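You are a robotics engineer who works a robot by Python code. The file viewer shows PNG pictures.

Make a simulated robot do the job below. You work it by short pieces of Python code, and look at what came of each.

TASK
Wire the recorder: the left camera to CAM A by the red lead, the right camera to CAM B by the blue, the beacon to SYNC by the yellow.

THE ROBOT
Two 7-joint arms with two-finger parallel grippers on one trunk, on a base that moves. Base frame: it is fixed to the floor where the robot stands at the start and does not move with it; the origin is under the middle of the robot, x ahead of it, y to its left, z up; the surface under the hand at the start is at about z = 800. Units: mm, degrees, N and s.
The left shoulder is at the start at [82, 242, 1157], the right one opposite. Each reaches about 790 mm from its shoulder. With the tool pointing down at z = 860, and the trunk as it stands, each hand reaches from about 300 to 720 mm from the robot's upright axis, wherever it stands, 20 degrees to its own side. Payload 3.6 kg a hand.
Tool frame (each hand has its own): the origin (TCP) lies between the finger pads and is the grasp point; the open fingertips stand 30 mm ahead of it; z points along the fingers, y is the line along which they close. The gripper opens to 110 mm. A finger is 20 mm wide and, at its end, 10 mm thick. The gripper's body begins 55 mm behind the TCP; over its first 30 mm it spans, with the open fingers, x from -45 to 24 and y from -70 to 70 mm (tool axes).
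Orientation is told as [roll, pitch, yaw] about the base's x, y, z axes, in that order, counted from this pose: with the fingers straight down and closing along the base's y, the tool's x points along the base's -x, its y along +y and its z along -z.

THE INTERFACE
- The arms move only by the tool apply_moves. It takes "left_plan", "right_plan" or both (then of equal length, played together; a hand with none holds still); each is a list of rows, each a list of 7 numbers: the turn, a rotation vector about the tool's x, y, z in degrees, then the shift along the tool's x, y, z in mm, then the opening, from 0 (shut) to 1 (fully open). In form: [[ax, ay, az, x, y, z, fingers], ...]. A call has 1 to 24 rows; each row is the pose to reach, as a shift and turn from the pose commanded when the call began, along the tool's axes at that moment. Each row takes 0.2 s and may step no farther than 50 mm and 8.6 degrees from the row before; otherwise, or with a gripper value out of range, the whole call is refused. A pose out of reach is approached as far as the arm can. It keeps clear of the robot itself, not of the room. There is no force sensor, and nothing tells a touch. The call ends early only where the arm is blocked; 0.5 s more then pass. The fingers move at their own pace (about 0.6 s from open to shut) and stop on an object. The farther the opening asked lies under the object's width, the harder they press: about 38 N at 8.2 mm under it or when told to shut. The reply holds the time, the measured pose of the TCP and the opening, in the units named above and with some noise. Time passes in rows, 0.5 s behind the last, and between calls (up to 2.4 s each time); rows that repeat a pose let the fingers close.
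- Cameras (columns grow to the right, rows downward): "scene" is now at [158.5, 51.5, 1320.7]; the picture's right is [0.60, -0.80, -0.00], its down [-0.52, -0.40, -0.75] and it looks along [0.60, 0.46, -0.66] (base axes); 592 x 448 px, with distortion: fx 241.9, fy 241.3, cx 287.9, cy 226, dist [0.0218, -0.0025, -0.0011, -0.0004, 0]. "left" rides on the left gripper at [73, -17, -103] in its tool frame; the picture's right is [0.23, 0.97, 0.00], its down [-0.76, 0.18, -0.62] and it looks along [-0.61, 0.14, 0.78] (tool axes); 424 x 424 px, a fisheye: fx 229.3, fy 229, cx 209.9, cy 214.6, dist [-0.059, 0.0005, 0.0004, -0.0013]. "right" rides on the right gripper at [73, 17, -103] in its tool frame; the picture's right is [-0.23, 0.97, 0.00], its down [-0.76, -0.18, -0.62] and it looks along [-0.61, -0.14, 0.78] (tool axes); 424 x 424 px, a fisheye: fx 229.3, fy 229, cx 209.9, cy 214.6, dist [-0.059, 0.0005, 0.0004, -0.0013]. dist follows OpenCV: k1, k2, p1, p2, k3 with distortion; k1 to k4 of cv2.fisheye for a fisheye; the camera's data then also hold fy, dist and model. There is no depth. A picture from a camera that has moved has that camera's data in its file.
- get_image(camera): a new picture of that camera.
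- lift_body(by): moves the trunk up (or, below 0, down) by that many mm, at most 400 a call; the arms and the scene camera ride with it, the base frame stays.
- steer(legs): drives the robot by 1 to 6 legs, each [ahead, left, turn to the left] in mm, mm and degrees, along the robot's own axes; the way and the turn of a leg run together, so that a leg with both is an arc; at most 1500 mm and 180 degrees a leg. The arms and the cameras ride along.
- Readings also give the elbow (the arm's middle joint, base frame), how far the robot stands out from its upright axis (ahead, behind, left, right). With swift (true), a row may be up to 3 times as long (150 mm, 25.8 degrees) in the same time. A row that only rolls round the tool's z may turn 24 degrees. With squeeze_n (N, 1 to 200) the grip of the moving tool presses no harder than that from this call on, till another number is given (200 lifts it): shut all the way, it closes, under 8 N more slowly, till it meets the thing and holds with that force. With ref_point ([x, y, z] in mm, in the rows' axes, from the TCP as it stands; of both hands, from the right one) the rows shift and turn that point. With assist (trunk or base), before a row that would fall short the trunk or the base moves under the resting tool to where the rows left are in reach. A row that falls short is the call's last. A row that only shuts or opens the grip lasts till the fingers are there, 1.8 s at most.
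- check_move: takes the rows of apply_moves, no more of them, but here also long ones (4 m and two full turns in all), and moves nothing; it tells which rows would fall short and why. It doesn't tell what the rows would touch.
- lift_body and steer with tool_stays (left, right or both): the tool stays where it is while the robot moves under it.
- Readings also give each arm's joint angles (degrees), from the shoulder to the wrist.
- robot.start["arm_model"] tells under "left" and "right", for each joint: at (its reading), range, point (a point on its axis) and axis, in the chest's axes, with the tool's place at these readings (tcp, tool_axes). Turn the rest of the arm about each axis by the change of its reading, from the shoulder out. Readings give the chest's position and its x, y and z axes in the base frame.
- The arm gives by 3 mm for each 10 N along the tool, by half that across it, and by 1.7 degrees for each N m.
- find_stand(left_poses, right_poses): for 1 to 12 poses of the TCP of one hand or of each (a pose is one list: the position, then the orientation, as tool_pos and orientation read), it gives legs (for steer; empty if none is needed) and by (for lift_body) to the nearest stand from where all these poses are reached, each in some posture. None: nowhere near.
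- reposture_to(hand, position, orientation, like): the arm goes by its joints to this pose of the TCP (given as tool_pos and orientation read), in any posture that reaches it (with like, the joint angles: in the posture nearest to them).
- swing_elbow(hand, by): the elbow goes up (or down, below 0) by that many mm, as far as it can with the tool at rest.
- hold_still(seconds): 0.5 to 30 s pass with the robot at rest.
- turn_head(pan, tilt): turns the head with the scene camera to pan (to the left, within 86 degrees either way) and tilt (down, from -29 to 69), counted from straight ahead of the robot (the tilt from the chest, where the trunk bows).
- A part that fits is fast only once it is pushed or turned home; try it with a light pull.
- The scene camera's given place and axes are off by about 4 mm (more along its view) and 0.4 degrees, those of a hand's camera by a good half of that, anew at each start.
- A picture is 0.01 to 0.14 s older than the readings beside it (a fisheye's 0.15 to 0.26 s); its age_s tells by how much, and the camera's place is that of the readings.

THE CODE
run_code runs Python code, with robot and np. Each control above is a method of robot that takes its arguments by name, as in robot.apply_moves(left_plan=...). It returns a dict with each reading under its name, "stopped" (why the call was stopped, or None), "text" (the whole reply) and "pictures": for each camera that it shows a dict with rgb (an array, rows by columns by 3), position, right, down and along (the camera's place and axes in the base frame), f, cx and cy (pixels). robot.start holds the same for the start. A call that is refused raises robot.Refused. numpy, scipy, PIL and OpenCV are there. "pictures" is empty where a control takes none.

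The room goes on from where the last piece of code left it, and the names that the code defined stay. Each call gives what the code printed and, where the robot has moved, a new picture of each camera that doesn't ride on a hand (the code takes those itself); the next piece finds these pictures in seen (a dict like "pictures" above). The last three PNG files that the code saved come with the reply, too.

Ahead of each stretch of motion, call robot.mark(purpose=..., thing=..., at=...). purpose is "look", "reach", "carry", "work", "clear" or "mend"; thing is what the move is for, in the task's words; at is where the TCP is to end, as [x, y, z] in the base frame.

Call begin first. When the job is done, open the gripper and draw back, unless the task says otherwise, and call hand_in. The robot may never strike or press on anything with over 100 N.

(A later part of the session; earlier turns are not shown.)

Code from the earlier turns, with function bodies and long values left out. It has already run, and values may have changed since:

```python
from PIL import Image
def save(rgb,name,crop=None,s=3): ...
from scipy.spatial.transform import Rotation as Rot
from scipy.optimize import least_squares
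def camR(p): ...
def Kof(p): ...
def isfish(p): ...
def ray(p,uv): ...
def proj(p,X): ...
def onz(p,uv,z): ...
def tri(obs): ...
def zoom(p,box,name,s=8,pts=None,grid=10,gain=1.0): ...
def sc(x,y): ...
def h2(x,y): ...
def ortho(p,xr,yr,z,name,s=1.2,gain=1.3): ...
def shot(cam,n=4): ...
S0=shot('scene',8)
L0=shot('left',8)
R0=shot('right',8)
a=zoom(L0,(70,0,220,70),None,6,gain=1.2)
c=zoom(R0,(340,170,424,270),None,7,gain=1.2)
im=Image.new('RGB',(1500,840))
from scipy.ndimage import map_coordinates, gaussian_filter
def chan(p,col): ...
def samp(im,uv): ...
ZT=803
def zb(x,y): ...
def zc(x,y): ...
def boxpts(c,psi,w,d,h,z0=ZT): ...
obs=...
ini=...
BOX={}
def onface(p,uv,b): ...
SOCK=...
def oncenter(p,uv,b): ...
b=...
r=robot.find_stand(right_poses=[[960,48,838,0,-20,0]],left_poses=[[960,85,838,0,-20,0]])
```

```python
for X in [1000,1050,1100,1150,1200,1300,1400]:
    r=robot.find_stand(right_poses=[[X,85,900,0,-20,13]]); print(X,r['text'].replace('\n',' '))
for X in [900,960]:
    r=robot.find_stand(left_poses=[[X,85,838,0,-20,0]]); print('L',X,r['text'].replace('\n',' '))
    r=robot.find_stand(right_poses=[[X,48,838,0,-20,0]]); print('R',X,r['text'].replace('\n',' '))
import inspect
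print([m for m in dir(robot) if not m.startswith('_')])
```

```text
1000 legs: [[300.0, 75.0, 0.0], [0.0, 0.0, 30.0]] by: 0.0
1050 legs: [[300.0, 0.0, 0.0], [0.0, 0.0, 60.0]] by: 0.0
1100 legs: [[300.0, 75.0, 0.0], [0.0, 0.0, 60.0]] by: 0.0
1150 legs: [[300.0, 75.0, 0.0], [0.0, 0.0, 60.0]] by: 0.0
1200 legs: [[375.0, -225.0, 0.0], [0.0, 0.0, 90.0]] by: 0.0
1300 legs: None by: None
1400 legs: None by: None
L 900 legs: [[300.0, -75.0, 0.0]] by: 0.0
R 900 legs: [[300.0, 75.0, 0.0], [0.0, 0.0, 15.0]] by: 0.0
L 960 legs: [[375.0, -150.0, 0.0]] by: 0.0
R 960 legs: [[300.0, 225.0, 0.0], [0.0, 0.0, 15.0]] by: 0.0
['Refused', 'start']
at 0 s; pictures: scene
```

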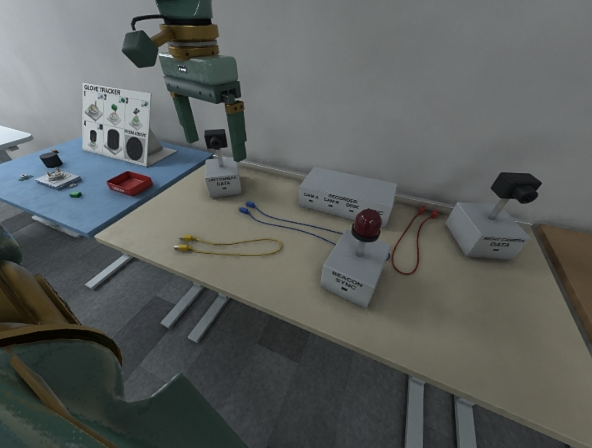

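```python
AM=robot.start['arm_model']
R00=np.diag([-1.,1,-1])
def Rof(o): return Rot.from_euler('xyz',o,degrees=True).as_matrix()@R00
def oof(Rm): return Rot.from_matrix(Rm@R00).as_euler('xyz',degrees=True)
def Rt(yaw,tilt,roll=0): return Rof([roll,-tilt,yaw])
def Rz(a): return Rot.from_euler('z',a,degrees=True).as_matrix()
def fk(h,q,full=False):
    m=AM[h]; Rm=np.eye(3); t=np.zeros(3); P=[];A=[]
    for i in range(7):
        a=np.array(m['axis'][i]);a/=np.linalg.norm(a);p=np.array(m['point'][i])
        P.append(Rm@p+t);A.append(Rm@a)
        Ri=Rot.from_rotvec(a*np.radians(q[i]-m['at'][i])).as_matrix()
        t=Rm@(p-Ri@p)+t; Rm=Rm@Ri
    T=np.array(m['tool_axes']).T; U,_,Vt=np.linalg.svd(T); T=U@Vt
    x=Rm@np.array(m['tcp'])+t
    return (x,Rm@T,np.array(P),np.array(A)) if full else (x,Rm@T)
CH0=np.array(robot.start['chest axes']).T
def chest(stand): 
    Z=Rz(stand[2]); return np.r_[stand[:2],0]+Z@np.array([67,0.9,1160.5]), Z@CH0
def ik(h,q,x,Rm,ch,it=30):
    c,C=ch; xt=C.T@(x-c); Rc=C.T@Rm; q=np.array(q,float); rg=np.array(AM[h]['range'])
    for k in range(it):
        p,Rr,P,A=fk(h,q,True)
        e=np.r_[xt-p,200*Rot.from_matrix(Rc@Rr.T).as_rotvec()]
        J=np.r_[np.cross(A,p-P).T,200*A.T]
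        mid=rg.mean(1);half=(rg[:,1]-rg[:,0])/2; s=(q-mid)/half
        W=np.diag(1/(1+ (np.abs(s)>0.9)*20*(np.abs(s)-0.9)*10))
        Jp=W@J.T@np.linalg.inv(J@W@J.T+25*np.eye(6))
        dq=Jp@e+(np.eye(7)-Jp@J)@(-0.02*s**7 if k<it-8 else 0*s)
        dq=np.degrees(dq); dq*=min(1,10/np.abs(dq).max())
        q=np.clip(q+dq,rg[:,0],rg[:,1])
    p,Rr,P,A=fk(h,q,True)
    return q,np.linalg.norm(xt-p),np.degrees(Rot.from_matrix(Rc@Rr.T).magnitude()),P@C.T+c
from scipy.spatial.transform import Slerp
def uv2xy(u,v): return (Rz(13)@np.array([u,v,0]))[:2]
def xy2uv(x): return (Rz(-13)@np.r_[x[:2],0])[:2]
def simpath(h,q,seq):
    for name,stand,x,Rm in seq:
        ch=chest(stand); p,R1=fk(h,q); p=ch[0]+ch[1]@p; R1=ch[1]@R1
        sl=Slerp([0,1],Rot.from_matrix([R1,Rm])); x=np.array(x,float)
        for t in np.linspace(0.1,1,10): q,e,a,P=ik(h,q,p+(x-p)*t,sl(t).as_matrix(),ch,12 if t<1 else 30)
        print(name,q.round(0),'err',round(e,1),round(a,1),'elbow',P[3].round(0),'wrist',P[5].round(0))
    return q
def ins(k,psi,tau=20,back=15):
    n=Rz(psi)[:,0]; Rm=Rt(psi,tau); return SOCK[k]-n*back-Rm[:,2]*30,Rm
def pick(xy,psi,tau=20):
    Rm=Rt(psi,tau); return np.r_[xy,ZT+5]-Rm[:,2]*30,Rm
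st=lambda u,v,h=13: np.r_[uv2xy(u,v),h]
s1=st(310,130); s2=st(270,430); s3=st(290,0); s4=st(200,60)
q=simpath('right',AM['right']['at'],[('red1',s1,*pick((975,89),0)),('A',s1,*ins('A',13)),('red2',s1,*pick((977,50),0)),('lc',s2,*ins('lc',50)),
 ('blue1',s2,*pick((640,590),85)),('B',s2,*ins('B',13)),('blue2',s2,*pick((600,585),85)),('rc',s3,*ins('rc',32))])
q=simpath('left',AM['left']['at'],[('y1',s4,*pick((398,612),122)),('S',s4,*ins('S',13)),('y2',s4,*pick((365,590),122)),('bc',s4,*ins('bc',6))])
```

```text
red1 [  59.   27.  -43.   74. -164.  100.  172.] err 38.7 20.0 elbow [664. -86. 985.] wrist [ 896.   84. 1017.]
A [  60.   -1.  -65.   94. -164.  120.  172.] err 98.2 53.0 elbow [644.  70. 967.] wrist [ 661.  344. 1059.]
red2 [  57.   31.  -40.   75. -164.  100.  172.] err 32.1 16.3 elbow [ 657. -109.  985.] wrist [ 899.   47. 1016.]
lc [  65.   -0.  -71.   88. -164.  107.  172.] err 32.6 16.1 elbow [552. 352. 986.] wrist [ 573.  635. 1043.]
blue1 [  67.   22.  -75.   98. -146.   90.  152.] err 0.0 0.0 elbow [ 574.  232. 1001.] wrist [ 633.  515. 1015.]
B [  43.   43.  -35.  109. -164.  112.  172.] err 31.6 14.4 elbow [497. 102. 971.] wrist [ 681.  313. 1044.]
blue2 [  65.   24.  -76.  107. -150.   92.  157.] err 0.0 0.0 elbow [568. 223. 993.] wrist [ 593.  510. 1015.]
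rc [  35.   53.  -28.  112. -157.  101.  165.] err 0.0 0.0 elbow [ 579. -362.  990.] wrist [ 787. -168. 1041.]
y1 [-39. 132.  -3. 125.  90. -55. 172.] err 0.8 15.5 elbow [ 331.  624. 1273.] wrist [ 439.  550. 1015.]
S [-66. 147.  66.  88.  93. -73. 112.] err 284.7 31.1 elbow [ 441.  564. 1213.] wrist [ 680.  417. 1141.]
y2 [-44. 101.  17. 133.  90. -93. 172.] err 1.0 22.5 elbow [ 209.  672. 1173.] wrist [ 405.  528. 1015.]
bc [ -66.  147.   66.  141.   88. -105.  172.] err 220.8 34.9 elbow [ 441.  564. 1213.] wrist [ 454.  292. 1114.]
at 0 s; pictures: none, as the robot has not moved
```

```python
import time
rng=np.random.default_rng(0)
def rodr(a,t):
    K=np.array([[0,-a[2],a[1]],[a[2],0,-a[0]],[-a[1],a[0],0]]); return np.eye(3)+np.sin(t)*K+(1-np.cos(t))*K@K
MM={}
for h in AM:
    m=AM[h]; T=np.array(m['tool_axes']).T; U,_,Vt=np.linalg.svd(T)
    a=np.array(m['axis']); MM[h]=(a/np.linalg.norm(a,axis=1)[:,None],np.array(m['point']),np.array(m['at']),np.array(m['tcp']),U@Vt,np.array(m['range']))
def fk(h,q,full=False):
    ax,pt,at,tcp,T,_=MM[h]; Rm=np.eye(3); t=np.zeros(3); P=np.zeros((7,3));A=np.zeros((7,3)); d=np.radians(np.array(q)-at)
    for i in range(7):
        P[i]=Rm@pt[i]+t;A[i]=Rm@ax[i]; Rm=Rm@rodr(ax[i],d[i]); t=P[i]-Rm@pt[i]
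    x=Rm@tcp+t
    return (x,Rm@T,P,A) if full else (x,Rm@T)
def margin(h,q): rg=MM[h][5]; return np.minimum(q-rg[:,0],rg[:,1]-q).min()
def sols(h,stand,x,Rm,n=40):
    rg=MM[h][5]; out=[]
    for i in range(n):
        q,e,a,P=ik(h,rng.uniform(rg[:,0],rg[:,1])*0.85,np.array(x,float),Rm,chest(stand),45)
        if e<1 and a<0.5: out.append((q,P))
    out.sort(key=lambda s:(s[0][5]>0,s[1][3][2]))
    last=None
    for q,P in out:
        if last is None or np.abs(q-last).max()>18: print('   ',q.round(0),'m',round(margin(h,q)),'elbow z',round(P[3][2])); last=q
t=time.time()
for nm,s,ps in [('red1',s1,pick((975,89),0)),('A',s1,ins('A',13)),('lc',s2,ins('lc',50)),('blue',s2,pick((640,590),85)),('B',s2,ins('B',13)),('rc',s3,ins('rc',32))]:
    print(nm); sols('right',s,*ps)
print(time.time()-t)
```

```text
red1
    [  50.    1.   -1.   72.   34. -112.   50.] m 24 elbow z 936
    [  53.   15.  -22.   72.   53. -110.   63.] m 38 elbow z 952
    [  53.  -15.   25.   72.    7. -106.   28.] m 8 elbow z 954
    [ 68.  32. -62.  72.  75. -92.  75.] m 55 elbow z 1023
    [ 105.   29. -129.   72.  101.  -54.   77.] m 18 elbow z 1163
    [110. -23. 141.  72. -96. -38. -21.] m 0 elbow z 1186
    [ 50.  -7.  11.  72. 130. 110. 148.] m 16 elbow z 940
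    [  83.   35.  -88.   72. -140.   78. -146.] m 24 elbow z 1078
    [110. -23. 140.  72.  65.  38. 139.] m 0 elbow z 1185
    [ 112.   21. -147.   72.  -89.   41. -129.] m 0 elbow z 1197
    [112. -20. 147.  72.  58.  33. 143.] m 0 elbow z 1197
A
    [  47.  -17.  -49.   82.   52. -134.  101.] m 6 elbow z 935
    [  79.   -4.  -87.   82.   83. -109.  120.] m 19 elbow z 1046
    [ 118.  -19. -134.   82.  110.  -55.  114.] m 4 elbow z 1228
    [  55.  -12.  -59.   82.  148.  131. -165.] m 7 elbow z 955
    [  90.   -5. -100.   82. -148.   96. -117.] m 16 elbow z 1099
    [ 113.  -15. -128.   82. -109.   63.  -97.] m 8 elbow z 1207
lc
    [  41.  -17.  -42.   87.   51. -126.   55.] m 6 elbow z 918
    [  57.   -4.  -62.   87.   69. -116.   70.] m 19 elbow z 957
    [ 81.   2. -90.  87.  82. -90.  77.] m 25 elbow z 1056
    [ 40. -18. -40.  87. 139. 127. 144.] m 5 elbow z 917
    [  77.    2.  -85.   87. -157.   95. -160.] m 7 elbow z 1038
blue
    [  31.  -12.  -20.   98.   66. -140.   10.] m 11 elbow z 885
    [ 65.  22. -72.  98.  87. -93.  25.] m 45 elbow z 992
    [  93.   22. -107.   98.   93.  -60.   25.] m 40 elbow z 1111
    [ 113.   10. -135.   98.  103.  -31.   19.] m 12 elbow z 1208
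    [ 34.  -7. -25.  98. 148. 136.  91.] m 16 elbow z 885
    [  60.   20.  -65.   98. -155.   99.  144.] m 9 elbow z 972
B
    [  34.  -10.   14.  108.   44. -141.   37.] m 13 elbow z 886
    [  32.   16.   -7.  108.   69. -138.   64.] m 26 elbow z 889
    [  35.  -15.   19.  108.   36. -138.   29.] m 8 elbow z 894
    [  44.   43.  -36.  108.   79. -113.   76.] m 36 elbow z 970
    [ 71.  55. -74. 108.  82. -89.  80.] m 36 elbow z 1066
    [  91.   56. -100.  108.   83.  -76.   82.] m 36 elbow z 1121
    [ 124.   41. -147.  108.   82.  -44.   87.] m 0 elbow z 1237
    [-56. 139.  33. 108.  82. -44.  87.] m 8 elbow z 1237
    [ 32.  -4.  10. 108. 119. 142. 113.] m 19 elbow z 881
    [ 33.  23. -13. 108. 155. 133. 150.] m 9 elbow z 902
    [  66.   54.  -68.  108. -153.   92. -155.] m 11 elbow z 1053
    [  82.   56.  -89.  108. -144.   81. -145.] m 20 elbow z 1098
rc
    [  27.   11.   11.  112.   78. -148.   38.] m 16 elbow z 874
    [  38.  -16.   33.  112.   49. -151.    8.] m 7 elbow z 900
    [  27.   37.   -9.  112.   84. -121.   45.] m 32 elbow z 925
    [ 48.  62. -48. 112.  86. -88.  48.] m 32 elbow z 1041
    [ 67.  67. -73. 112.  86. -76.  49.] m 32 elbow z 1086
    [ 115.   62. -132.  112.   86.  -52.   51.] m 15 elbow z 1182
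    [-58. 121.  38. 112.  86. -45.  52.] m 8 elbow z 1204
    [-45. 138.  14. 112.  83. -23.  56.] m 9 elbow z 1270
    [ 34. -10.  27. 112. 109. 154.  68.] m 10 elbow z 886
    [  33.   51.  -24.  112. -160.  105.  161.] m 4 elbow z 978
    [ 107.   65. -121.  112. -124.   57. -160.] m 12 elbow z 1161
    [ -66.  117.   50.  112. -122.   53. -157.] m 0 elbow z 1178
    [ 119.   61. -137.  112. -120.   49. -154.] m 10 elbow z 1193
    [122. -21. 141. 112.  94.  58.  48.] m 2 elbow z 1247
    [ -44.  141.   11.  112. -108.   19. -132.] m 6 elbow z 1280
12.693555355072021
at 0 s; pictures: none, as the robot has not moved
```

```python
def chest(stand):
    Z=Rz(stand[2]); dz=stand[3] if len(stand)>3 else 0; pit=stand[4] if len(stand)>4 else 10
    return np.r_[stand[:2],0]+Z@np.array([6.7*pit,0.9,1160.5+dz]), Z@Rot.from_euler('y',pit,degrees=True).as_matrix()
BEAC=np.array([575,155.])
def segclear(P):
    # clearance of arm centre line to beacon capsule (r 36, top 1020)
    pts=np.concatenate([np.linspace(P[1],P[3],15),np.linspace(P[3],P[5],15)])
    c=np.c_[np.tile(BEAC,(30,1)),np.clip(pts[:,2],900,985)]
    return np.linalg.norm(pts-c,axis=1).min()-36-50
def simpath(h,q,seq,verbose=True):
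    res=[]
    for name,stand,x,Rm in seq:
        ch=chest(stand); p,R1=fk(h,q); p=ch[0]+ch[1]@p; R1=ch[1]@R1
        sl=Slerp([0,1],Rot.from_matrix([R1,Rm])); x=np.array(x,float)
        for t in np.linspace(0.2,1,5): q,e,a,P=ik(h,q,p+(x-p)*t,sl(t).as_matrix(),ch,9 if t<1 else 16)
        if verbose: print(' ',name,q.round(0),'m',round(margin(h,q)),'err',round(e,1),round(a,1),'elbow',P[3].round(0),'clr',round(segclear(P)))
    return q
def job(s): return [('red1',s,*pick((975,89),0)),('A',s,*ins('A',13)),('red2',s,*pick((977,50),0)),('lc',s,*ins('lc',50)),
 ('blue1',s,*pick((640,590),85)),('B',s,*ins('B',13)),('blue2',s,*pick((600,585),85)),('rc',s,*ins('rc',32))]
for s in [np.r_[st(310,300,38),0,10],np.r_[st(310,300,38),100,5],np.r_[st(310,260,43),100,5],np.r_[st(310,280,48),130,0]]:
    print(s); simpath('right',[85,45,-90,70,85,-80,70],job(s))
for uv in [(82,150),(148,166),(178,150)]: print(onz(S0,uv,ZT))
b=onz(S0,(148,166),ZT); d=ray(S0,(150,95)); o=S0['position']; t=np.linalg.norm(b[:2]-o[:2])/np.linalg.norm(d[:2]); print(o+d*t)
```

```text
[234.57 362.05  38.     0.    10.  ]
  red1 [ 73.  91. -91.  82.  95. -53.  50.] m 56 err 0.0 0.0 elbow [ 660.   -7. 1146.] clr 87
  A [  77.   64.  -90.  133.   80. -102.  130.] m 11 err 0.0 0.0 elbow [ 734.  109. 1093.] clr 55
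  red2 [ 71.  93. -91.  78. 101. -50.  40.] m 54 err 0.0 0.0 elbow [ 654.  -13. 1150.] clr 90
  lc [  80.   11.  -89.   96.   83. -100.  104.] m 34 err 0.0 0.0 elbow [ 703.  381. 1054.] clr 102
  blue1 [ 74.  36. -88. 115.  78. -83.  58.] m 29 err 0.0 0.0 elbow [ 741.  248. 1041.] clr 55
  B [ 70.  79. -85. 137.  74. -92. 117.] m 7 err 0.0 0.0 elbow [ 697.   37. 1115.] clr 64
  blue2 [ 73.  34. -89. 120.  76. -88.  67.] m 24 err 0.0 0.0 elbow [ 736.  259. 1031.] clr 54
  rc [  82.  114. -111.   68.  148.  -55.  -46.] m 16 err 0.0 0.0 elbow [ 552.  -71. 1179.] clr 117
[234.57 362.05  38.   100.     5.  ]
  red1 [ 58.  74. -93.  61.  98. -39.  41.] m 54 err 0.0 0.0 elbow [ 676.   31. 1189.] clr 151
  A [ 64.  55. -95. 115.  63. -86. 123.] m 29 err 0.0 0.0 elbow [ 707.  120. 1152.] clr 98
  red2 [ 57.  75. -94.  56. 109. -37.  29.] m 53 err 0.0 0.0 elbow [ 672.   26. 1189.] clr 152
  lc [ 69.   7. -96.  76.  70. -80.  91.] m 30 err 0.0 0.0 elbow [ 651.  372. 1121.] clr 157
  blue1 [  68.   30. -100.   96.   69.  -61.   47.] m 47 err 0.0 0.0 elbow [ 703.  257. 1126.] clr 118
  B [ 60.  68. -94. 119.  58. -77. 115.] m 25 err 0.0 0.0 elbow [ 688.   59. 1173.] clr 80
  blue2 [  66.   29. -101.  101.   64.  -66.   57.] m 43 err 0.0 0.0 elbow [ 698.  260. 1116.] clr 111
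  rc [ 103.  100. -147.   55.  164.  -44.  -62.] m 0 err 44.0 5.3 elbow [ 589.  -60. 1229.] clr 194
[243.57 323.07  43.   100.     5.  ]
  red1 [ 58.  80. -97.  71.  90. -36.  55.] m 50 err 0.0 0.0 elbow [ 700.    6. 1207.] clr 169
  A [ 64.  55. -96. 116.  64. -89. 129.] m 28 err 0.0 0.0 elbow [ 735.  126. 1151.] clr 109
  red2 [ 56.  82. -98.  67.  99. -32.  43.] m 49 err 0.0 0.0 elbow [ 694.   -2. 1210.] clr 172
  lc [ 69.   6. -94.  72.  71. -80.  91.] m 29 err 0.0 0.0 elbow [ 654.  373. 1120.] clr 152
  blue1 [ 67.  30. -98.  94.  68. -63.  51.] m 49 err 0.0 0.0 elbow [ 718.  260. 1122.] clr 119
  B [ 58.  67. -93. 121.  59. -81. 122.] m 23 err 0.0 0.0 elbow [ 720.   59. 1170.] clr 87
  blue2 [ 65.  28. -99.  99.  64. -67.  60.] m 45 err 0.0 0.0 elbow [ 711.  264. 1113.] clr 113
  rc [-15.  98. -73.  66.  32.  40.  57.] m 49 err 0.0 0.0 elbow [ 670.  -36. 1271.] clr 201
[239.07 342.56  48.   130.     0.  ]
  red1 [  48.   77. -101.   57.  107.  -28.   39.] m 46 err 0.0 0.0 elbow [ 699.   50. 1220.] clr 181
  A [  58.   59. -100.  110.   59.  -78.  127.] m 34 err 0.0 0.0 elbow [ 722.  142. 1189.] clr 122
  red2 [  44.   77. -101.   52.  123.  -26.   21.] m 41 err 0.0 0.0 elbow [ 695.   44. 1217.] clr 180
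  lc [  65.   11. -100.   69.   71.  -70.   90.] m 34 err 0.0 0.0 elbow [ 643.  383. 1156.] clr 186
  blue1 [  64.   34. -106.   89.   66.  -51.   50.] m 41 err 0.0 0.0 elbow [ 706.  278. 1164.] clr 156
  B [ 53.  71. -98. 115.  53. -71. 121.] m 29 err 0.0 0.0 elbow [ 711.   82. 1209.] clr 97
  blue2 [  62.   32. -105.   95.   61.  -57.   59.] m 42 err 0.0 0.0 elbow [ 700.  280. 1154.] clr 149
  rc [  32.   87. -133.   51.   36.   48.   57.] m 14 err 0.0 0.0 elbow [ 663.  -11. 1251.] clr 207
[ 470.13 1565.54  803.  ]
[ 577.23 1156.61  803.  ]
[ 759.54 1200.21  803.  ]
[ 673.86 1114.99 1077.19]
at 0 s; pictures: none, as the robot has not moved
```

```python
robot.mark(purpose="reach",thing="red lead's first plug",at=[965,89,838])
r=robot.lift_body(by=90); print(r['text'])
```

```text
t: 1.7
left_tool_pos: [400.1, 386.2, 1264.8]
left_orientation: [-0.2, 0.2, 0.1]
left_finger_gap: 110.0
left_joint angles: [-4.8, 132.1, 18.7, 100.8, 164.4, -104.7, 53.6]
left_elbow: [120.8, 464.1, 1452.2]
right_tool_pos: [516.4, -394.4, 1187.9]
right_orientation: [0.1, 0.0, -0.1]
right_finger_gap: 109.9
right_joint angles: [108.0, 55.2, -84.1, 78.5, -137.3, 136.2, 153.1]
right_elbow: [251.8, -481.0, 1292.1]
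trunk travel left (down, up): [-363.0, 400.0]
robot x, y, heading: [-3.3, -0.8, 0.0]
stands out: [571.0, 270.0, 543.0, 545.0]
chest position: [36.6, 0.8, 1247.5]
chest axes: [[0.9951, 0.0, -0.0991], [0.0, 1.0, 0.0], [0.0991, 0.0, 0.9951]]
head pan, tilt: [37.2, 41.1]
at 2 s; pictures: scene
```

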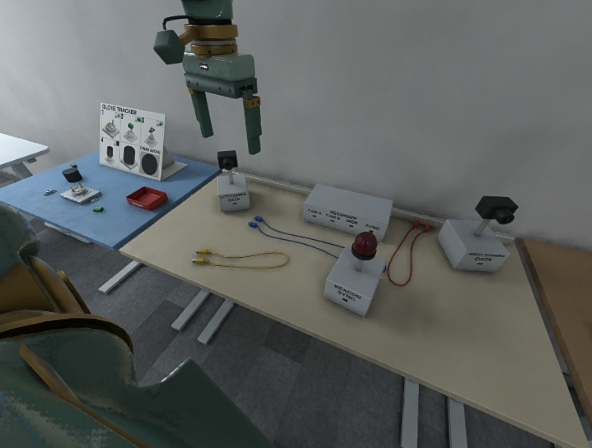

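```python
S1=seen['scene']
def stand_of(r):
    return np.array(r['robot x, y, heading'])
for pose in ([960,85,838,0,-20,0],[960,48,838,0,-20,0],[1050,300,900,0,-20,35],[1000,200,900,0,-20,35],[1000,400,900,0,-20,35]):
    r=robot.find_stand(right_poses=[pose]); 
    print(r['text'].replace('\n',' '), xy2uv(np.array(r['legs'][0][:2])) if r['legs'] else None)
for u,v,hd in [(300,290,35),(310,290,38),(310,270,35)]:
    s=np.r_[st(u,v,hd),87,5.7]; print(s)
    simpath('right',[60,70,-90,70,90,-45,50],[('pre',s,np.array([880,60,1100.]),Rt(0,20))]+job(s)[:7])
```

```text
legs: [[300.0, 225.0, 0.0], [0.0, 0.0, 15.0]] by: -100.0 [342.93 151.75]
legs: [[300.0, 150.0, 0.0], [0.0, 0.0, 15.0]] by: -100.0 [326.05  78.67]
legs: [[300.0, 75.0, 0.0], [0.0, 0.0, 90.0]] by: -100.0 [309.18   5.59]
legs: [[300.0, 150.0, 0.0], [0.0, 0.0, 30.0]] by: -100.0 [326.05  78.67]
legs: [[225.0, 300.0, 0.0], [0.0, 0.0, 60.0]] by: -100.0 [286.72 241.7 ]
[227.08 350.05  35.    87.     5.7 ]
  pre [ 80. 101. -72. 102. 109. -91.  65.] m 42 err 0.0 0.0 elbow [ 566.  -87. 1264.] clr 209
  red1 [ 63.  70. -92.  60.  96. -45.  44.] m 55 err 0.0 0.0 elbow [ 667.   19. 1172.] clr 141
  A [ 68.  50. -96. 113.  67. -87. 121.] m 31 err 0.0 0.0 elbow [ 699.  115. 1141.] clr 89
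  red2 [ 62.  71. -93.  56. 104. -42.  33.] m 54 err 0.0 0.0 elbow [ 663.   12. 1174.] clr 143
  lc [ 72.   1. -96.  71.  73. -79.  87.] m 24 err 0.0 0.0 elbow [ 634.  366. 1117.] clr 146
  blue1 [ 70.  25. -99.  92.  73. -63.  44.] m 48 err 0.0 0.0 elbow [ 690.  250. 1115.] clr 100
  B [ 65.  63. -94. 117.  63. -80. 113.] m 27 err 0.0 0.0 elbow [ 681.   51. 1158.] clr 73
  blue2 [  69.   24. -100.   98.   68.  -67.   53.] m 46 err 0.0 0.0 elbow [ 686.  252. 1108.] clr 95
[236.82 352.3   38.    87.     5.7 ]
  pre [ 77. 109. -71. 106. 109. -87.  63.] m 38 err 0.0 0.0 elbow [ 564.  -84. 1279.] clr 206
  red1 [ 64.  76. -97.  66.  95. -40.  47.] m 50 err 0.0 0.0 elbow [ 680.   17. 1188.] clr 150
  A [ 68.  55. -98. 117.  66. -88. 125.] m 27 err 0.0 0.0 elbow [ 718.  121. 1149.] clr 101
  red2 [ 62.  78. -98.  62. 104. -37.  35.] m 49 err 0.0 0.0 elbow [ 675.   10. 1190.] clr 152
  lc [ 72.   6. -97.  77.  73. -81.  92.] m 29 err 0.0 0.0 elbow [ 657.  373. 1118.] clr 151
  blue1 [  71.   29. -101.   97.   70.  -63.   50.] m 46 err 0.0 0.0 elbow [ 711.  257. 1120.] clr 113
  B [ 64.  67. -96. 121.  60. -80. 117.] m 23 err 0.0 0.0 elbow [ 698.   55. 1166.] clr 80
  blue2 [  69.   28. -101.  103.   66.  -67.   59.] m 41 err 0.0 0.0 elbow [ 706.  261. 1111.] clr 108
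[241.32 332.81  35.    87.     5.7 ]
  pre [ 80. 102. -72. 107. 108. -92.  69.] m 37 err 0.0 0.0 elbow [ 578. -105. 1264.] clr 207
  red1 [ 63.  71. -93.  67.  90. -45.  52.] m 54 err 0.0 0.0 elbow [ 679.   -4. 1177.] clr 151
  A [ 68.  47. -96. 113.  68. -91. 125.] m 31 err 0.0 0.0 elbow [ 715.  115. 1134.] clr 92
  red2 [ 62.  73. -94.  63.  97. -42.  43.] m 53 err 0.0 0.0 elbow [ 673.  -14. 1180.] clr 155
  lc [ 71.  -3. -95.  67.  73. -80.  86.] m 20 err 0.0 0.0 elbow [ 632.  365. 1114.] clr 139
  blue1 [ 69.  22. -98.  90.  72. -65.  46.] m 45 err 0.0 0.0 elbow [ 697.  249. 1109.] clr 97
  B [ 64.  60. -93. 118.  63. -84. 117.] m 26 err 0.0 0.0 elbow [ 699.   48. 1148.] clr 75
  blue2 [ 68.  21. -99.  96.  68. -69.  55.] m 44 err 0.0 0.0 elbow [ 692.  252. 1102.] clr 92
at 2 s; pictures: scene
```

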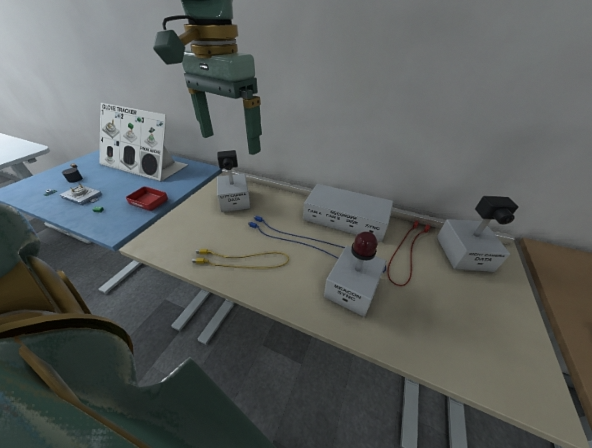

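```python
r=robot.reposture_to(hand='right',position=[365,-602,1110],orientation=[0,-20,-35],like=[80,101,-72,104,108,-91,66]); print(r['text'])
def twist(chord,th):
    t=np.radians(th); k=(t/2)/np.sin(t/2) if abs(t)>1e-6 else 1
    return list((Rz(-th/2)[:2,:2]@np.array(chord,float))*k)+[th]
if r['stopped'] is None:
    leg=twist([153,335],35); print(leg)
    r=robot.steer(legs=[leg]); print(r['text'])
```

```text
t: 6.8
left_tool_pos: [397.6, 385.9, 1264.7]
left_orientation: [-0.2, 0.1, 0.1]
left_finger_gap: 110.0
left_joint angles: [-5.0, 132.2, 18.5, 100.9, 164.2, -104.2, 53.3]
left_elbow: [121.8, 467.8, 1459.3]
right_tool_pos: [364.9, -601.8, 1110.3]
right_orientation: [-0.2, -20.0, -35.0]
right_finger_gap: 109.9
right_joint angles: [73.5, 102.1, -64.9, 104.3, 109.8, -91.6, 66.8]
right_elbow: [23.1, -553.3, 1276.0]
trunk travel left (down, up): [-363.0, 400.0]
robot x, y, heading: [-3.4, -0.8, 0.0]
stands out: [459.0, 270.0, 543.0, 666.0]
chest position: [34.3, 0.4, 1250.5]
chest axes: [[0.9953, 0.0, -0.0967], [0.0, 1.0, 0.0], [0.0967, 0.0, 0.9953]]
head pan, tilt: [37.2, 41.1]
[np.float64(250.53232900077663), np.float64(277.7861591920613), 35]
t: 10.2
left_tool_pos: [262.5, 882.0, 1265.7]
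left_orientation: [-0.1, 0.2, 34.7]
left_finger_gap: 110.0
left_joint angles: [-5.0, 132.2, 18.5, 100.9, 164.2, -104.2, 53.3]
left_elbow: [-14.2, 789.8, 1456.1]
right_tool_pos: [794.8, 49.2, 1108.7]
right_orientation: [-0.1, -20.0, -0.5]
right_finger_gap: 109.9
right_joint angles: [73.5, 102.0, -64.8, 104.3, 109.8, -91.6, 66.9]
right_elbow: [485.7, -102.4, 1272.0]
trunk travel left (down, up): [-363.0, 400.0]
robot x, y, heading: [148.8, 339.6, 34.4]
stands out: [460.0, 309.0, 543.0, 666.0]
chest position: [182.2, 357.8, 1249.3]
chest axes: [[0.8198, 0.5643, -0.0974], [-0.567, 0.8237, -0.0003], [0.0801, 0.0554, 0.9952]]
head pan, tilt: [37.2, 41.1]
at 10 s; pictures: scene
```

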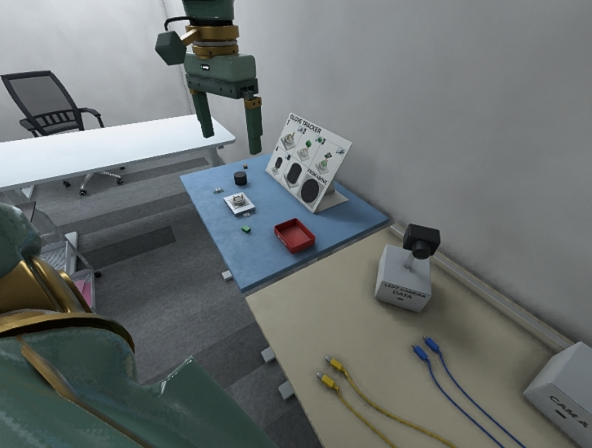

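```python
S2=shot('scene',4); R1=shot('right',4)
cur=stand_of(r); d=Rz(-cur[2])[:2,:2]@(np.array([234,341.])-cur[:2])
r=robot.steer(legs=[[float(d[0]),float(d[1]),0.]]); print(r['stopped'],r['robot x, y, heading'],r['right_tool_pos'])
r=robot.turn_head(pan=-32,tilt=42); print(r['text'])
R2=shot('right',4); S3=shot('scene',4)
save(R1['rgb'],'a.png',s=2); save(R2['rgb'],'b.png',s=2.5); save(S3['rgb'],'c.png',s=2.5)
```

```text
None [234.9, 339.8, 34.4] [878.3, 51.0, 1111.5]
t: 13.5
left_tool_pos: [348.1, 882.8, 1265.0]
left_orientation: [-0.1, 0.1, 34.7]
left_finger_gap: 110.0
left_joint angles: [-5.0, 132.2, 18.5, 100.9, 164.2, -104.2, 53.3]
left_elbow: [75.9, 792.7, 1454.3]
right_tool_pos: [880.4, 50.4, 1109.6]
right_orientation: [-0.1, -20.0, -0.5]
right_finger_gap: 109.9
right_joint angles: [73.5, 102.0, -64.8, 104.3, 109.8, -91.6, 66.9]
right_elbow: [569.5, -106.7, 1274.5]
trunk travel left (down, up): [-363.0, 400.0]
robot x, y, heading: [234.7, 339.8, 34.4]
stands out: [459.0, 310.0, 543.0, 666.0]
chest position: [267.0, 360.3, 1250.6]
chest axes: [[0.8199, 0.5642, -0.097], [-0.5668, 0.8238, 0.0001], [0.0799, 0.0549, 0.9953]]
head pan, tilt: [-31.9, 42.1]
at 14 s; pictures: scene, a.png, b.png, c.png
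```

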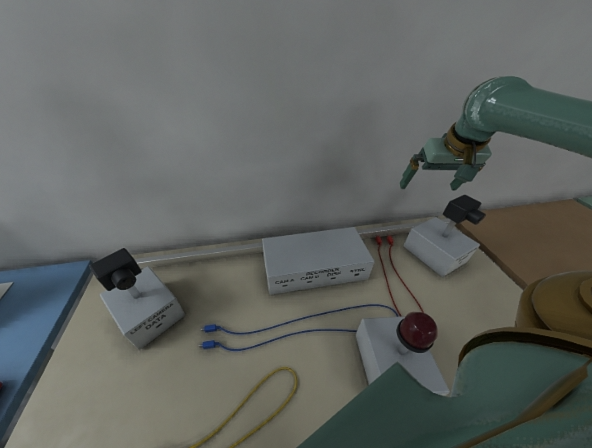

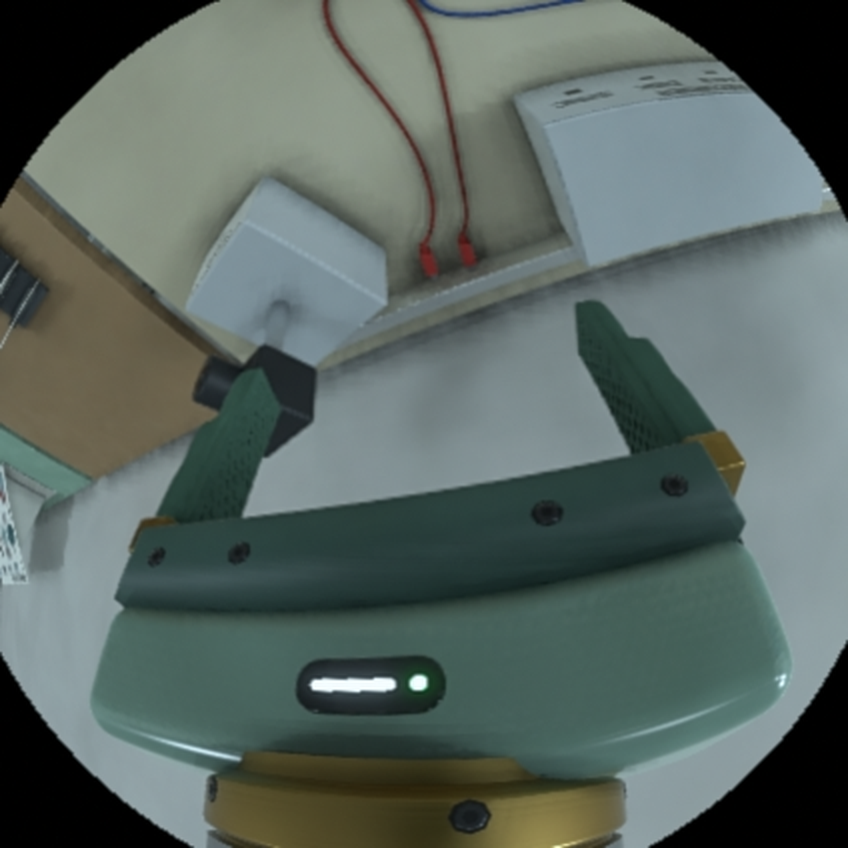

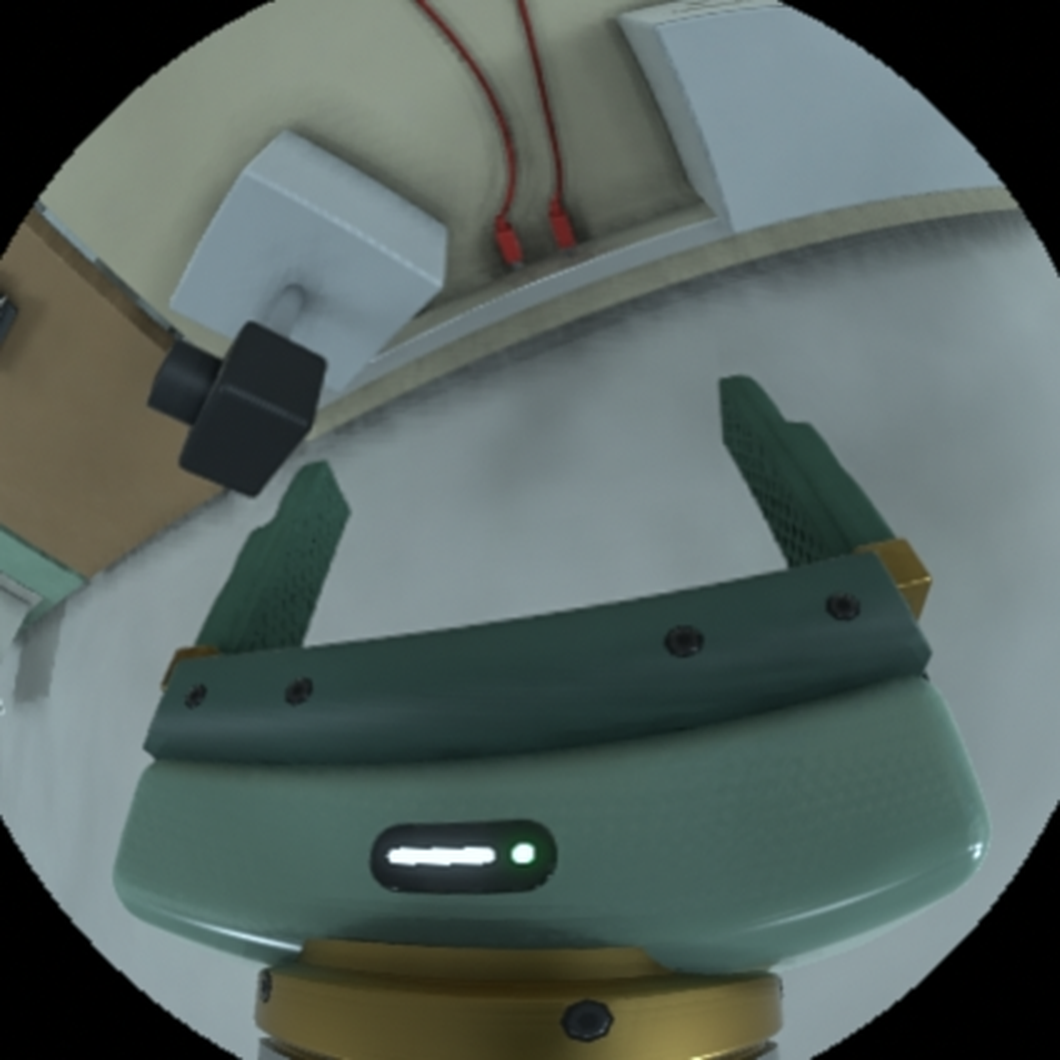

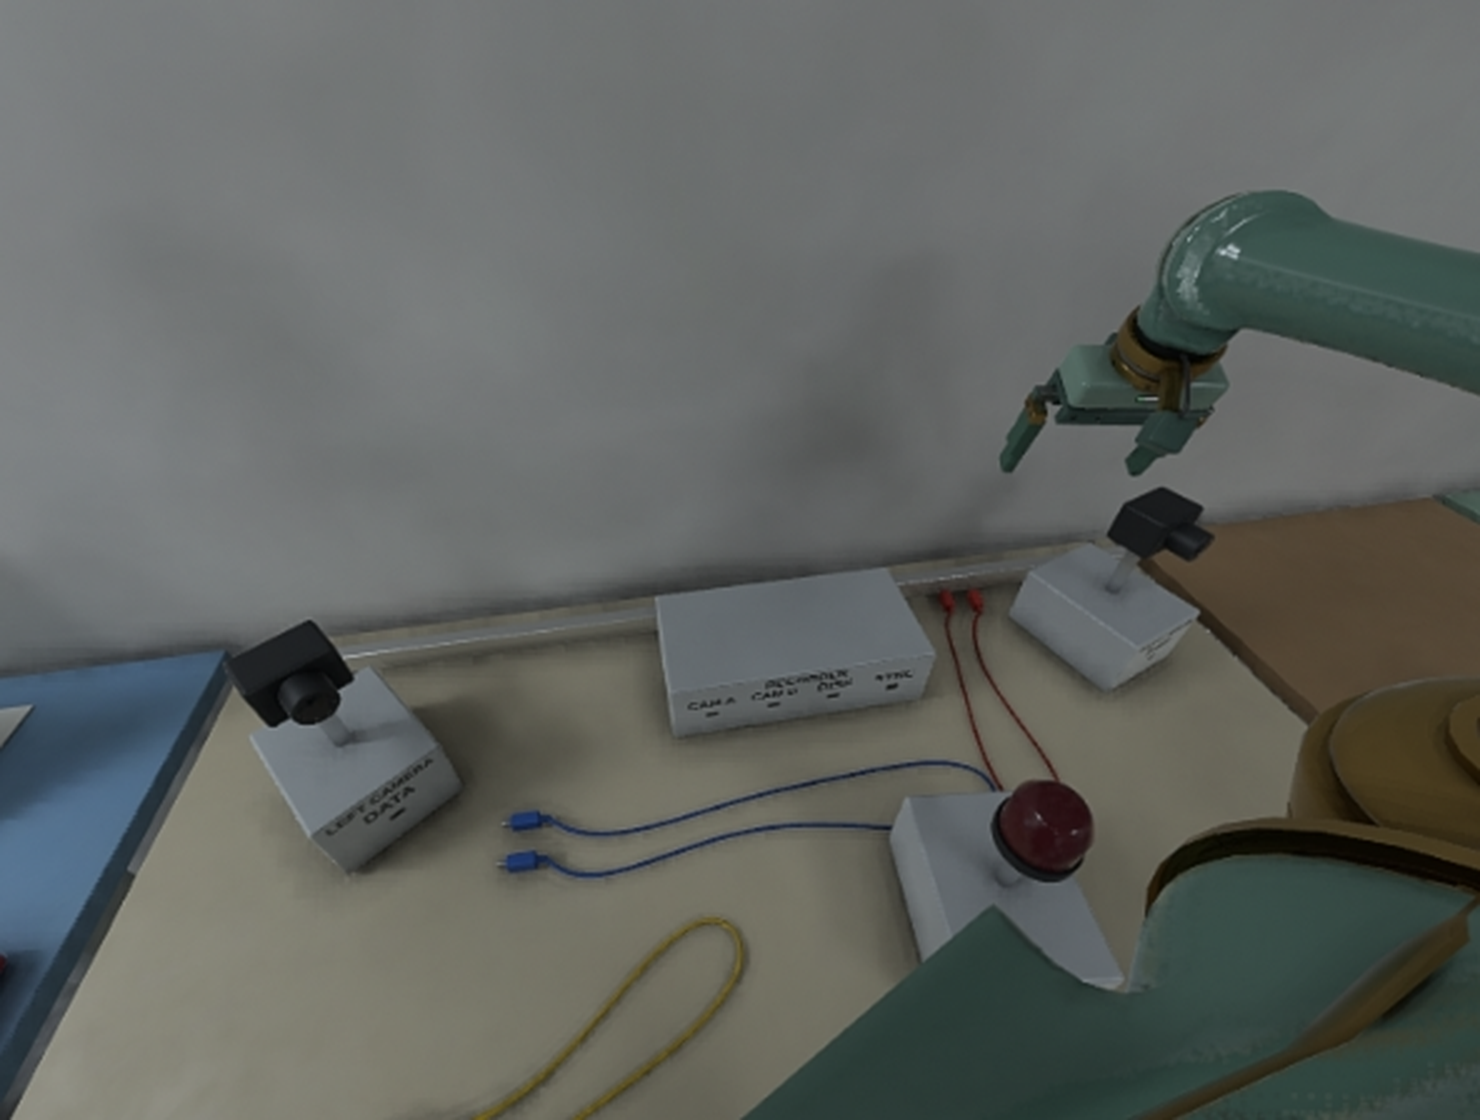

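```python
def side(ims,name):
    W=sum(i.width for i in ims);H=max(i.height for i in ims); im=Image.new('RGB',(W,H)); x=0
    for i in ims: im.paste(i,(x,0)); x+=i.width
    im.save(name)
R2=shot('right',8)
side([zoom(R1,(200,105,250,155),None,14,gain=1.5),zoom(R2,(190,70,240,120),None,14,gain=1.5)],'a.png')
zoom(S3,(350,215,430,275),'b.png',14,gain=1.5)
```

```text
at 14 s; pictures: a.png, b.png
```

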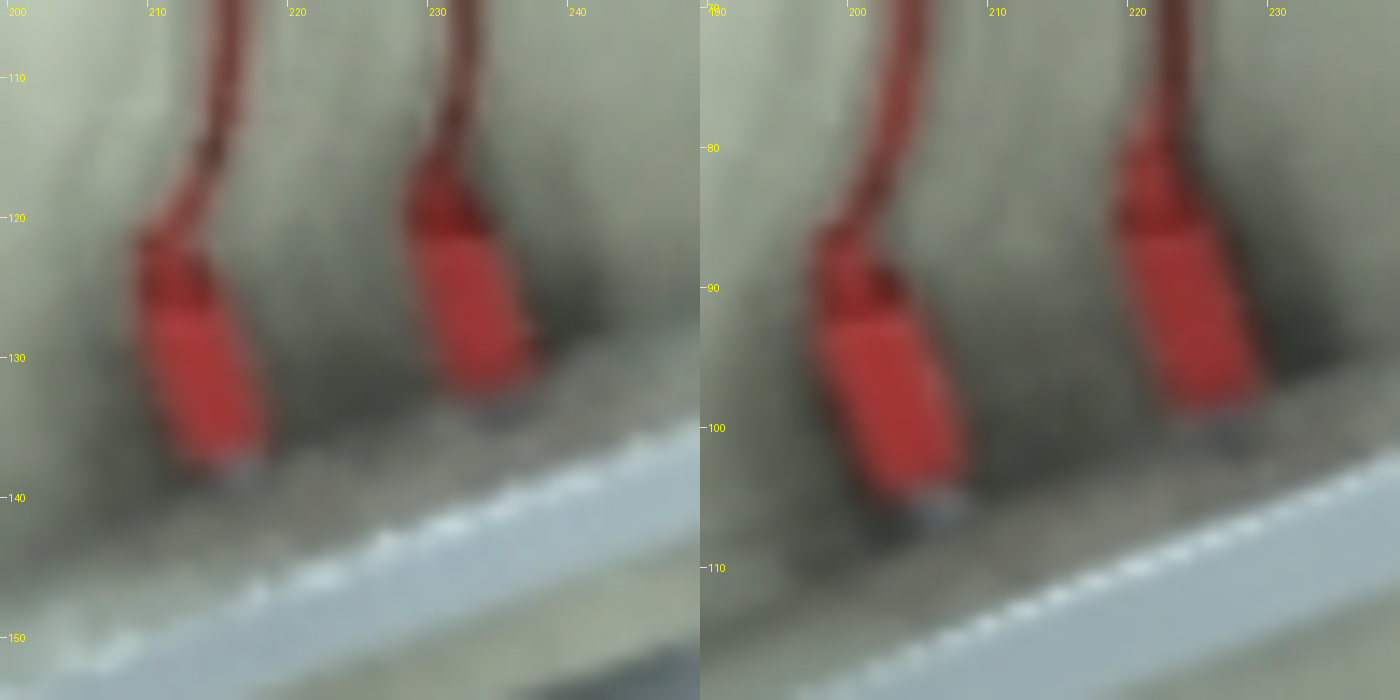

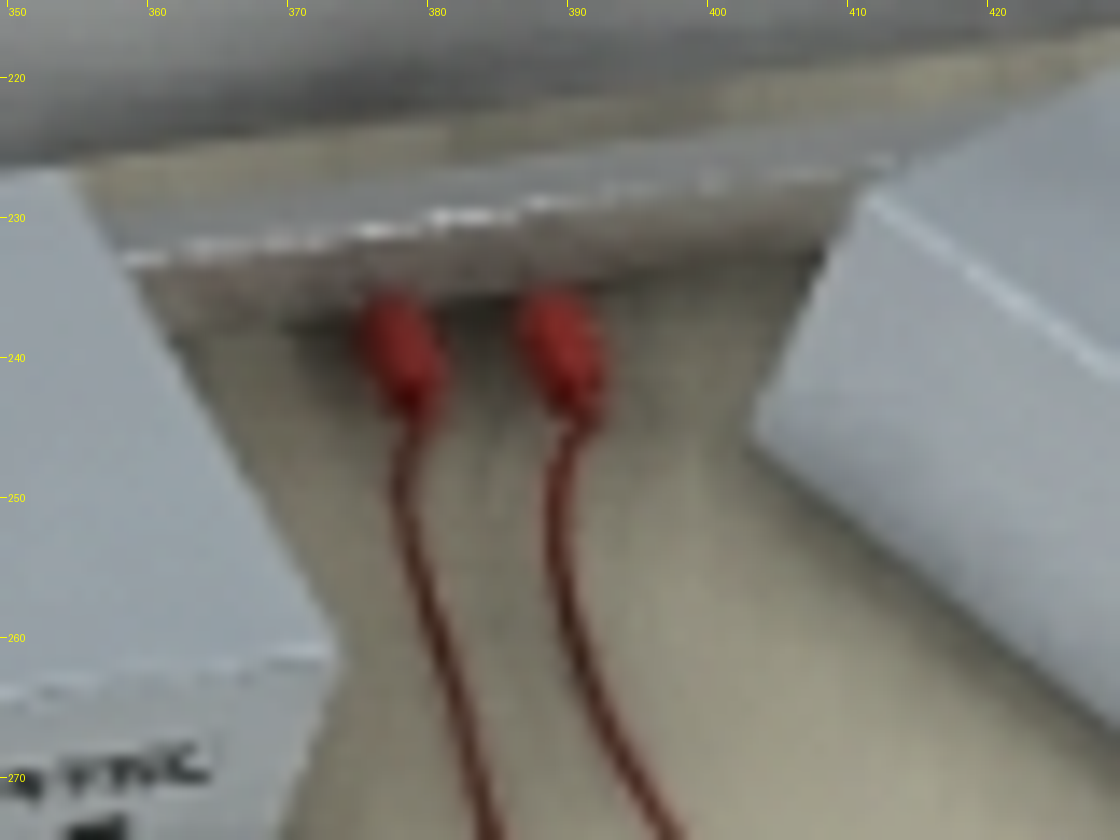

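```python
def z14(x0,y0,x,y,s=14): return (x0+(x+.5)/s-.5,y0+(y+.5)/s-.5)
for nm,a,b,c in [('p1 rear top',(455,236),(466,238),None),('p1 front top',(490,392),(518,405),None),('p2 rear top',(182,308),(165,320),None),('p2 front top',(225,465),(222,492),None)]:
    ua=z14(200,105,*a); ub=z14(190,70,*b)
    print(nm,tri([(R1,ua),(R2,ub)]),onz(R2,ub,812),onz(R1,ua,812))
print(tri([(R2,z14(190,70,492,320)),(S3,z14(350,215,397,335))]))
print(tri([(R2,z14(190,70,192,405)),(S3,z14(350,215,557,332))]))
def h25(x,y): return ((x+.5)/2.5-.5,(y+.5)/2.5-.5)
print('rc BLt',tri([(R2,h25(444,284)),(S3,z14(350,215,865,195))]))
print('rc BLb',tri([(R2,h25(447,226)),(S3,z14(350,215,750,440))]))
print('rc FLb',tri([(R2,h25(285,129)),(S3,h25(1108,691))]))
print('rc FLt',tri([(R2,h25(250,172)),(S3,h25(1142,649))]))
print('rec FRb',tri([(R2,h25(618,18)),(S3,h25(922,698))]))
print('rec BRt',tri([(R2,h25(733,232)),(S3,h25(889,567))]))
print('rec FRt',tri([(R2,h25(660,24)),(S3,h25(935,653))]))
for uv in [z14(190,70,20,625),z14(190,70,620,372)]: x=onz(R2,uv,801); print('rail foot',x,xy2uv(x))
print('head corners',tri([(R2,h25(327,362)),(S3,h25(1108,533))]),tri([(R2,h25(312,425)),(S3,h25(1118,510))]))
```

```text
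p1 rear top (array([967.48,  80.85, 799.7 ]), [array([-0.6,  0.1]), array([ 0.7, -0.1])]) [961.41  79.29 812.  ] [958.57  81.65 812.  ]
p1 front top (array([988.42,  81.47, 811.77]), [array([-0.3,  0.1]), array([ 0.3, -0.1])]) [988.29  80.85 812.  ] [988.22  82.07 812.  ]
p2 rear top (array([969.07,  40.32, 801.7 ]), [array([-0.4,  0.1]), array([ 0.5, -0.1])]) [963.95  40.24 812.  ] [961.48  41.96 812.  ]
p2 front top (array([992.26,  41.23, 811.7 ]), [array([-0.2,  0.1]), array([ 0.3, -0.1])]) [992.13  40.77 812.  ] [991.98  41.74 812.  ]
(array([981.81,  83.13, 805.27]), [array([1.9, 1.4]), array([0.9, 0.9])])
(array([984.74,  42.74, 805.56]), [array([2. , 1.2]), array([1. , 0.9])])
rc BLt (array([955.83,   3.83, 882.62]), [array([1.5, 0.7]), array([0.7, 0.5])])
rc BLb (array([953.91,   4.26, 802.42]), [array([1.6, 0.6]), array([0.9, 0.6])])
rc FLb (array([830.05, -71.62, 808.23]), [array([ 0.8, -0.1]), array([0.5, 0.1])])
rc FLt (array([833.72, -75.32, 882.89]), [array([-1.2,  0.2]), array([-0.7, -0.1])])
rec FRb (array([814.95, 150.06, 799.51]), [array([0.5, 0.3]), array([0.2, 0.2])])
rec BRt (array([954.88, 182.49, 884.3 ]), [array([0.9, 1.1]), array([0.3, 0.6])])
rec FRt (array([813.07, 153.78, 884.59]), [array([1.5, 0.9]), array([0.6, 0.6])])
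rail foot [1012.3    8.   801. ] [ 988.15 -219.93]
rail foot [992.32  95.45 801.  ] [ 988.35 -130.22]
head corners (array([920.83, -39.71, 977.45]), [array([1.8, 0.2]), array([0.9, 0.3])]) (array([943.72, -55.52, 992.73]), [array([3. , 0.2]), array([1.5, 0.4])])
at 14 s; pictures: none, as the robot has not moved
```

```python
last=r
def tool(r,h='right'): return np.array(r[h+'_tool_pos'],float),Rof(r[h+'_orientation'])
def totool(p,x,Rm):
    q=dict(p); q['position']=Rm.T@(p['position']-x)
    for k in('right','down','along'): q[k]=Rm.T@p[k]
    return q
xT,RT=tool(last)
R2t=totool(R2,xT,RT); S3t=totool(S3,xT,RT); print(R2t['position'],R2t['right']*1000,R2t['along']*1000)
def onplane(p,uv,axis,val):
    d=ray(p,uv);o=p['position']; return o+d*(val-o[axis])/d[axis]
for nm,uv in [('dark L front',(176,660)),('dark R front',(878,552)),('dark L',(146,748)),('dark R',(930,655)),('pale L0',(152,765)),('pale R0',(930,680)),('pale L',(112,880)),('pale R',(990,830))]:
    print(nm,onplane(R2t,h25(*uv),0,16),onplane(R2t,h25(*uv),0,24),onplane(R2t,h25(*uv),0,30))
xl,Rl=tool(robot.start,'left'); S0t=totool(S0,xl,Rl)
def boxc(x0,x1,y0,y1,z0,z1): return np.array([[x,y,z] for x in(x0,x1) for y in(y0,y1) for z in(z0,z1)],float)
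G=np.r_[boxc(-45,24,-70,70,-85,-55),boxc(-10,10,55,65,30,30),boxc(-10,10,-65,-55,30,30),[[73,-17,-103]]]
a=zoom(S0,(110,0,260,170),None,5,pts=proj(S0t,G),gain=1.5); G[-1,1]=17
b=zoom(S3,(390,95,510,200),None,7,pts=proj(S3t,G),gain=1.5)
side([a,b],'a.png')
side([zoom(R2,(95,170,155,230),None,11,pts=proj(R2t,G),gain=1.5),zoom(R2,(275,135,335,195),None,11,pts=proj(R2t,G),gain=1.5)],'b.png')
```

```text
[  71.97   18.03 -101.89] [-227.66  973.71    0.29] [-607.25 -142.23  781.67]
dark L front [ 16.   -61.64 -47.41] [ 24.   -50.25 -55.2 ] [ 30.   -41.71 -61.04]
dark R front [ 16.    57.52 -48.27] [ 24.    51.88 -55.94] [ 30.    47.64 -61.69]
dark L [ 16.   -59.69 -67.52] [ 24.   -48.58 -72.43] [ 30.   -40.25 -76.12]
dark R [ 16.    56.54 -68.04] [ 24.    51.03 -72.88] [ 30.    46.9  -76.51]
pale L0 [ 16.   -56.33 -70.78] [ 24.   -45.7  -75.22] [ 30.   -37.73 -78.56]
pale R0 [ 16.    54.78 -71.55] [ 24.    49.53 -75.89] [ 30.    45.59 -79.14]
pale L [ 16.   -57.86 -93.33] [ 24.   -47.01 -94.55] [ 30.   -38.88 -95.47]
pale R [ 16.    55.03 -93.48] [ 24.    49.74 -94.68] [ 30.    45.77 -95.58]
at 14 s; pictures: a.png, b.png
```

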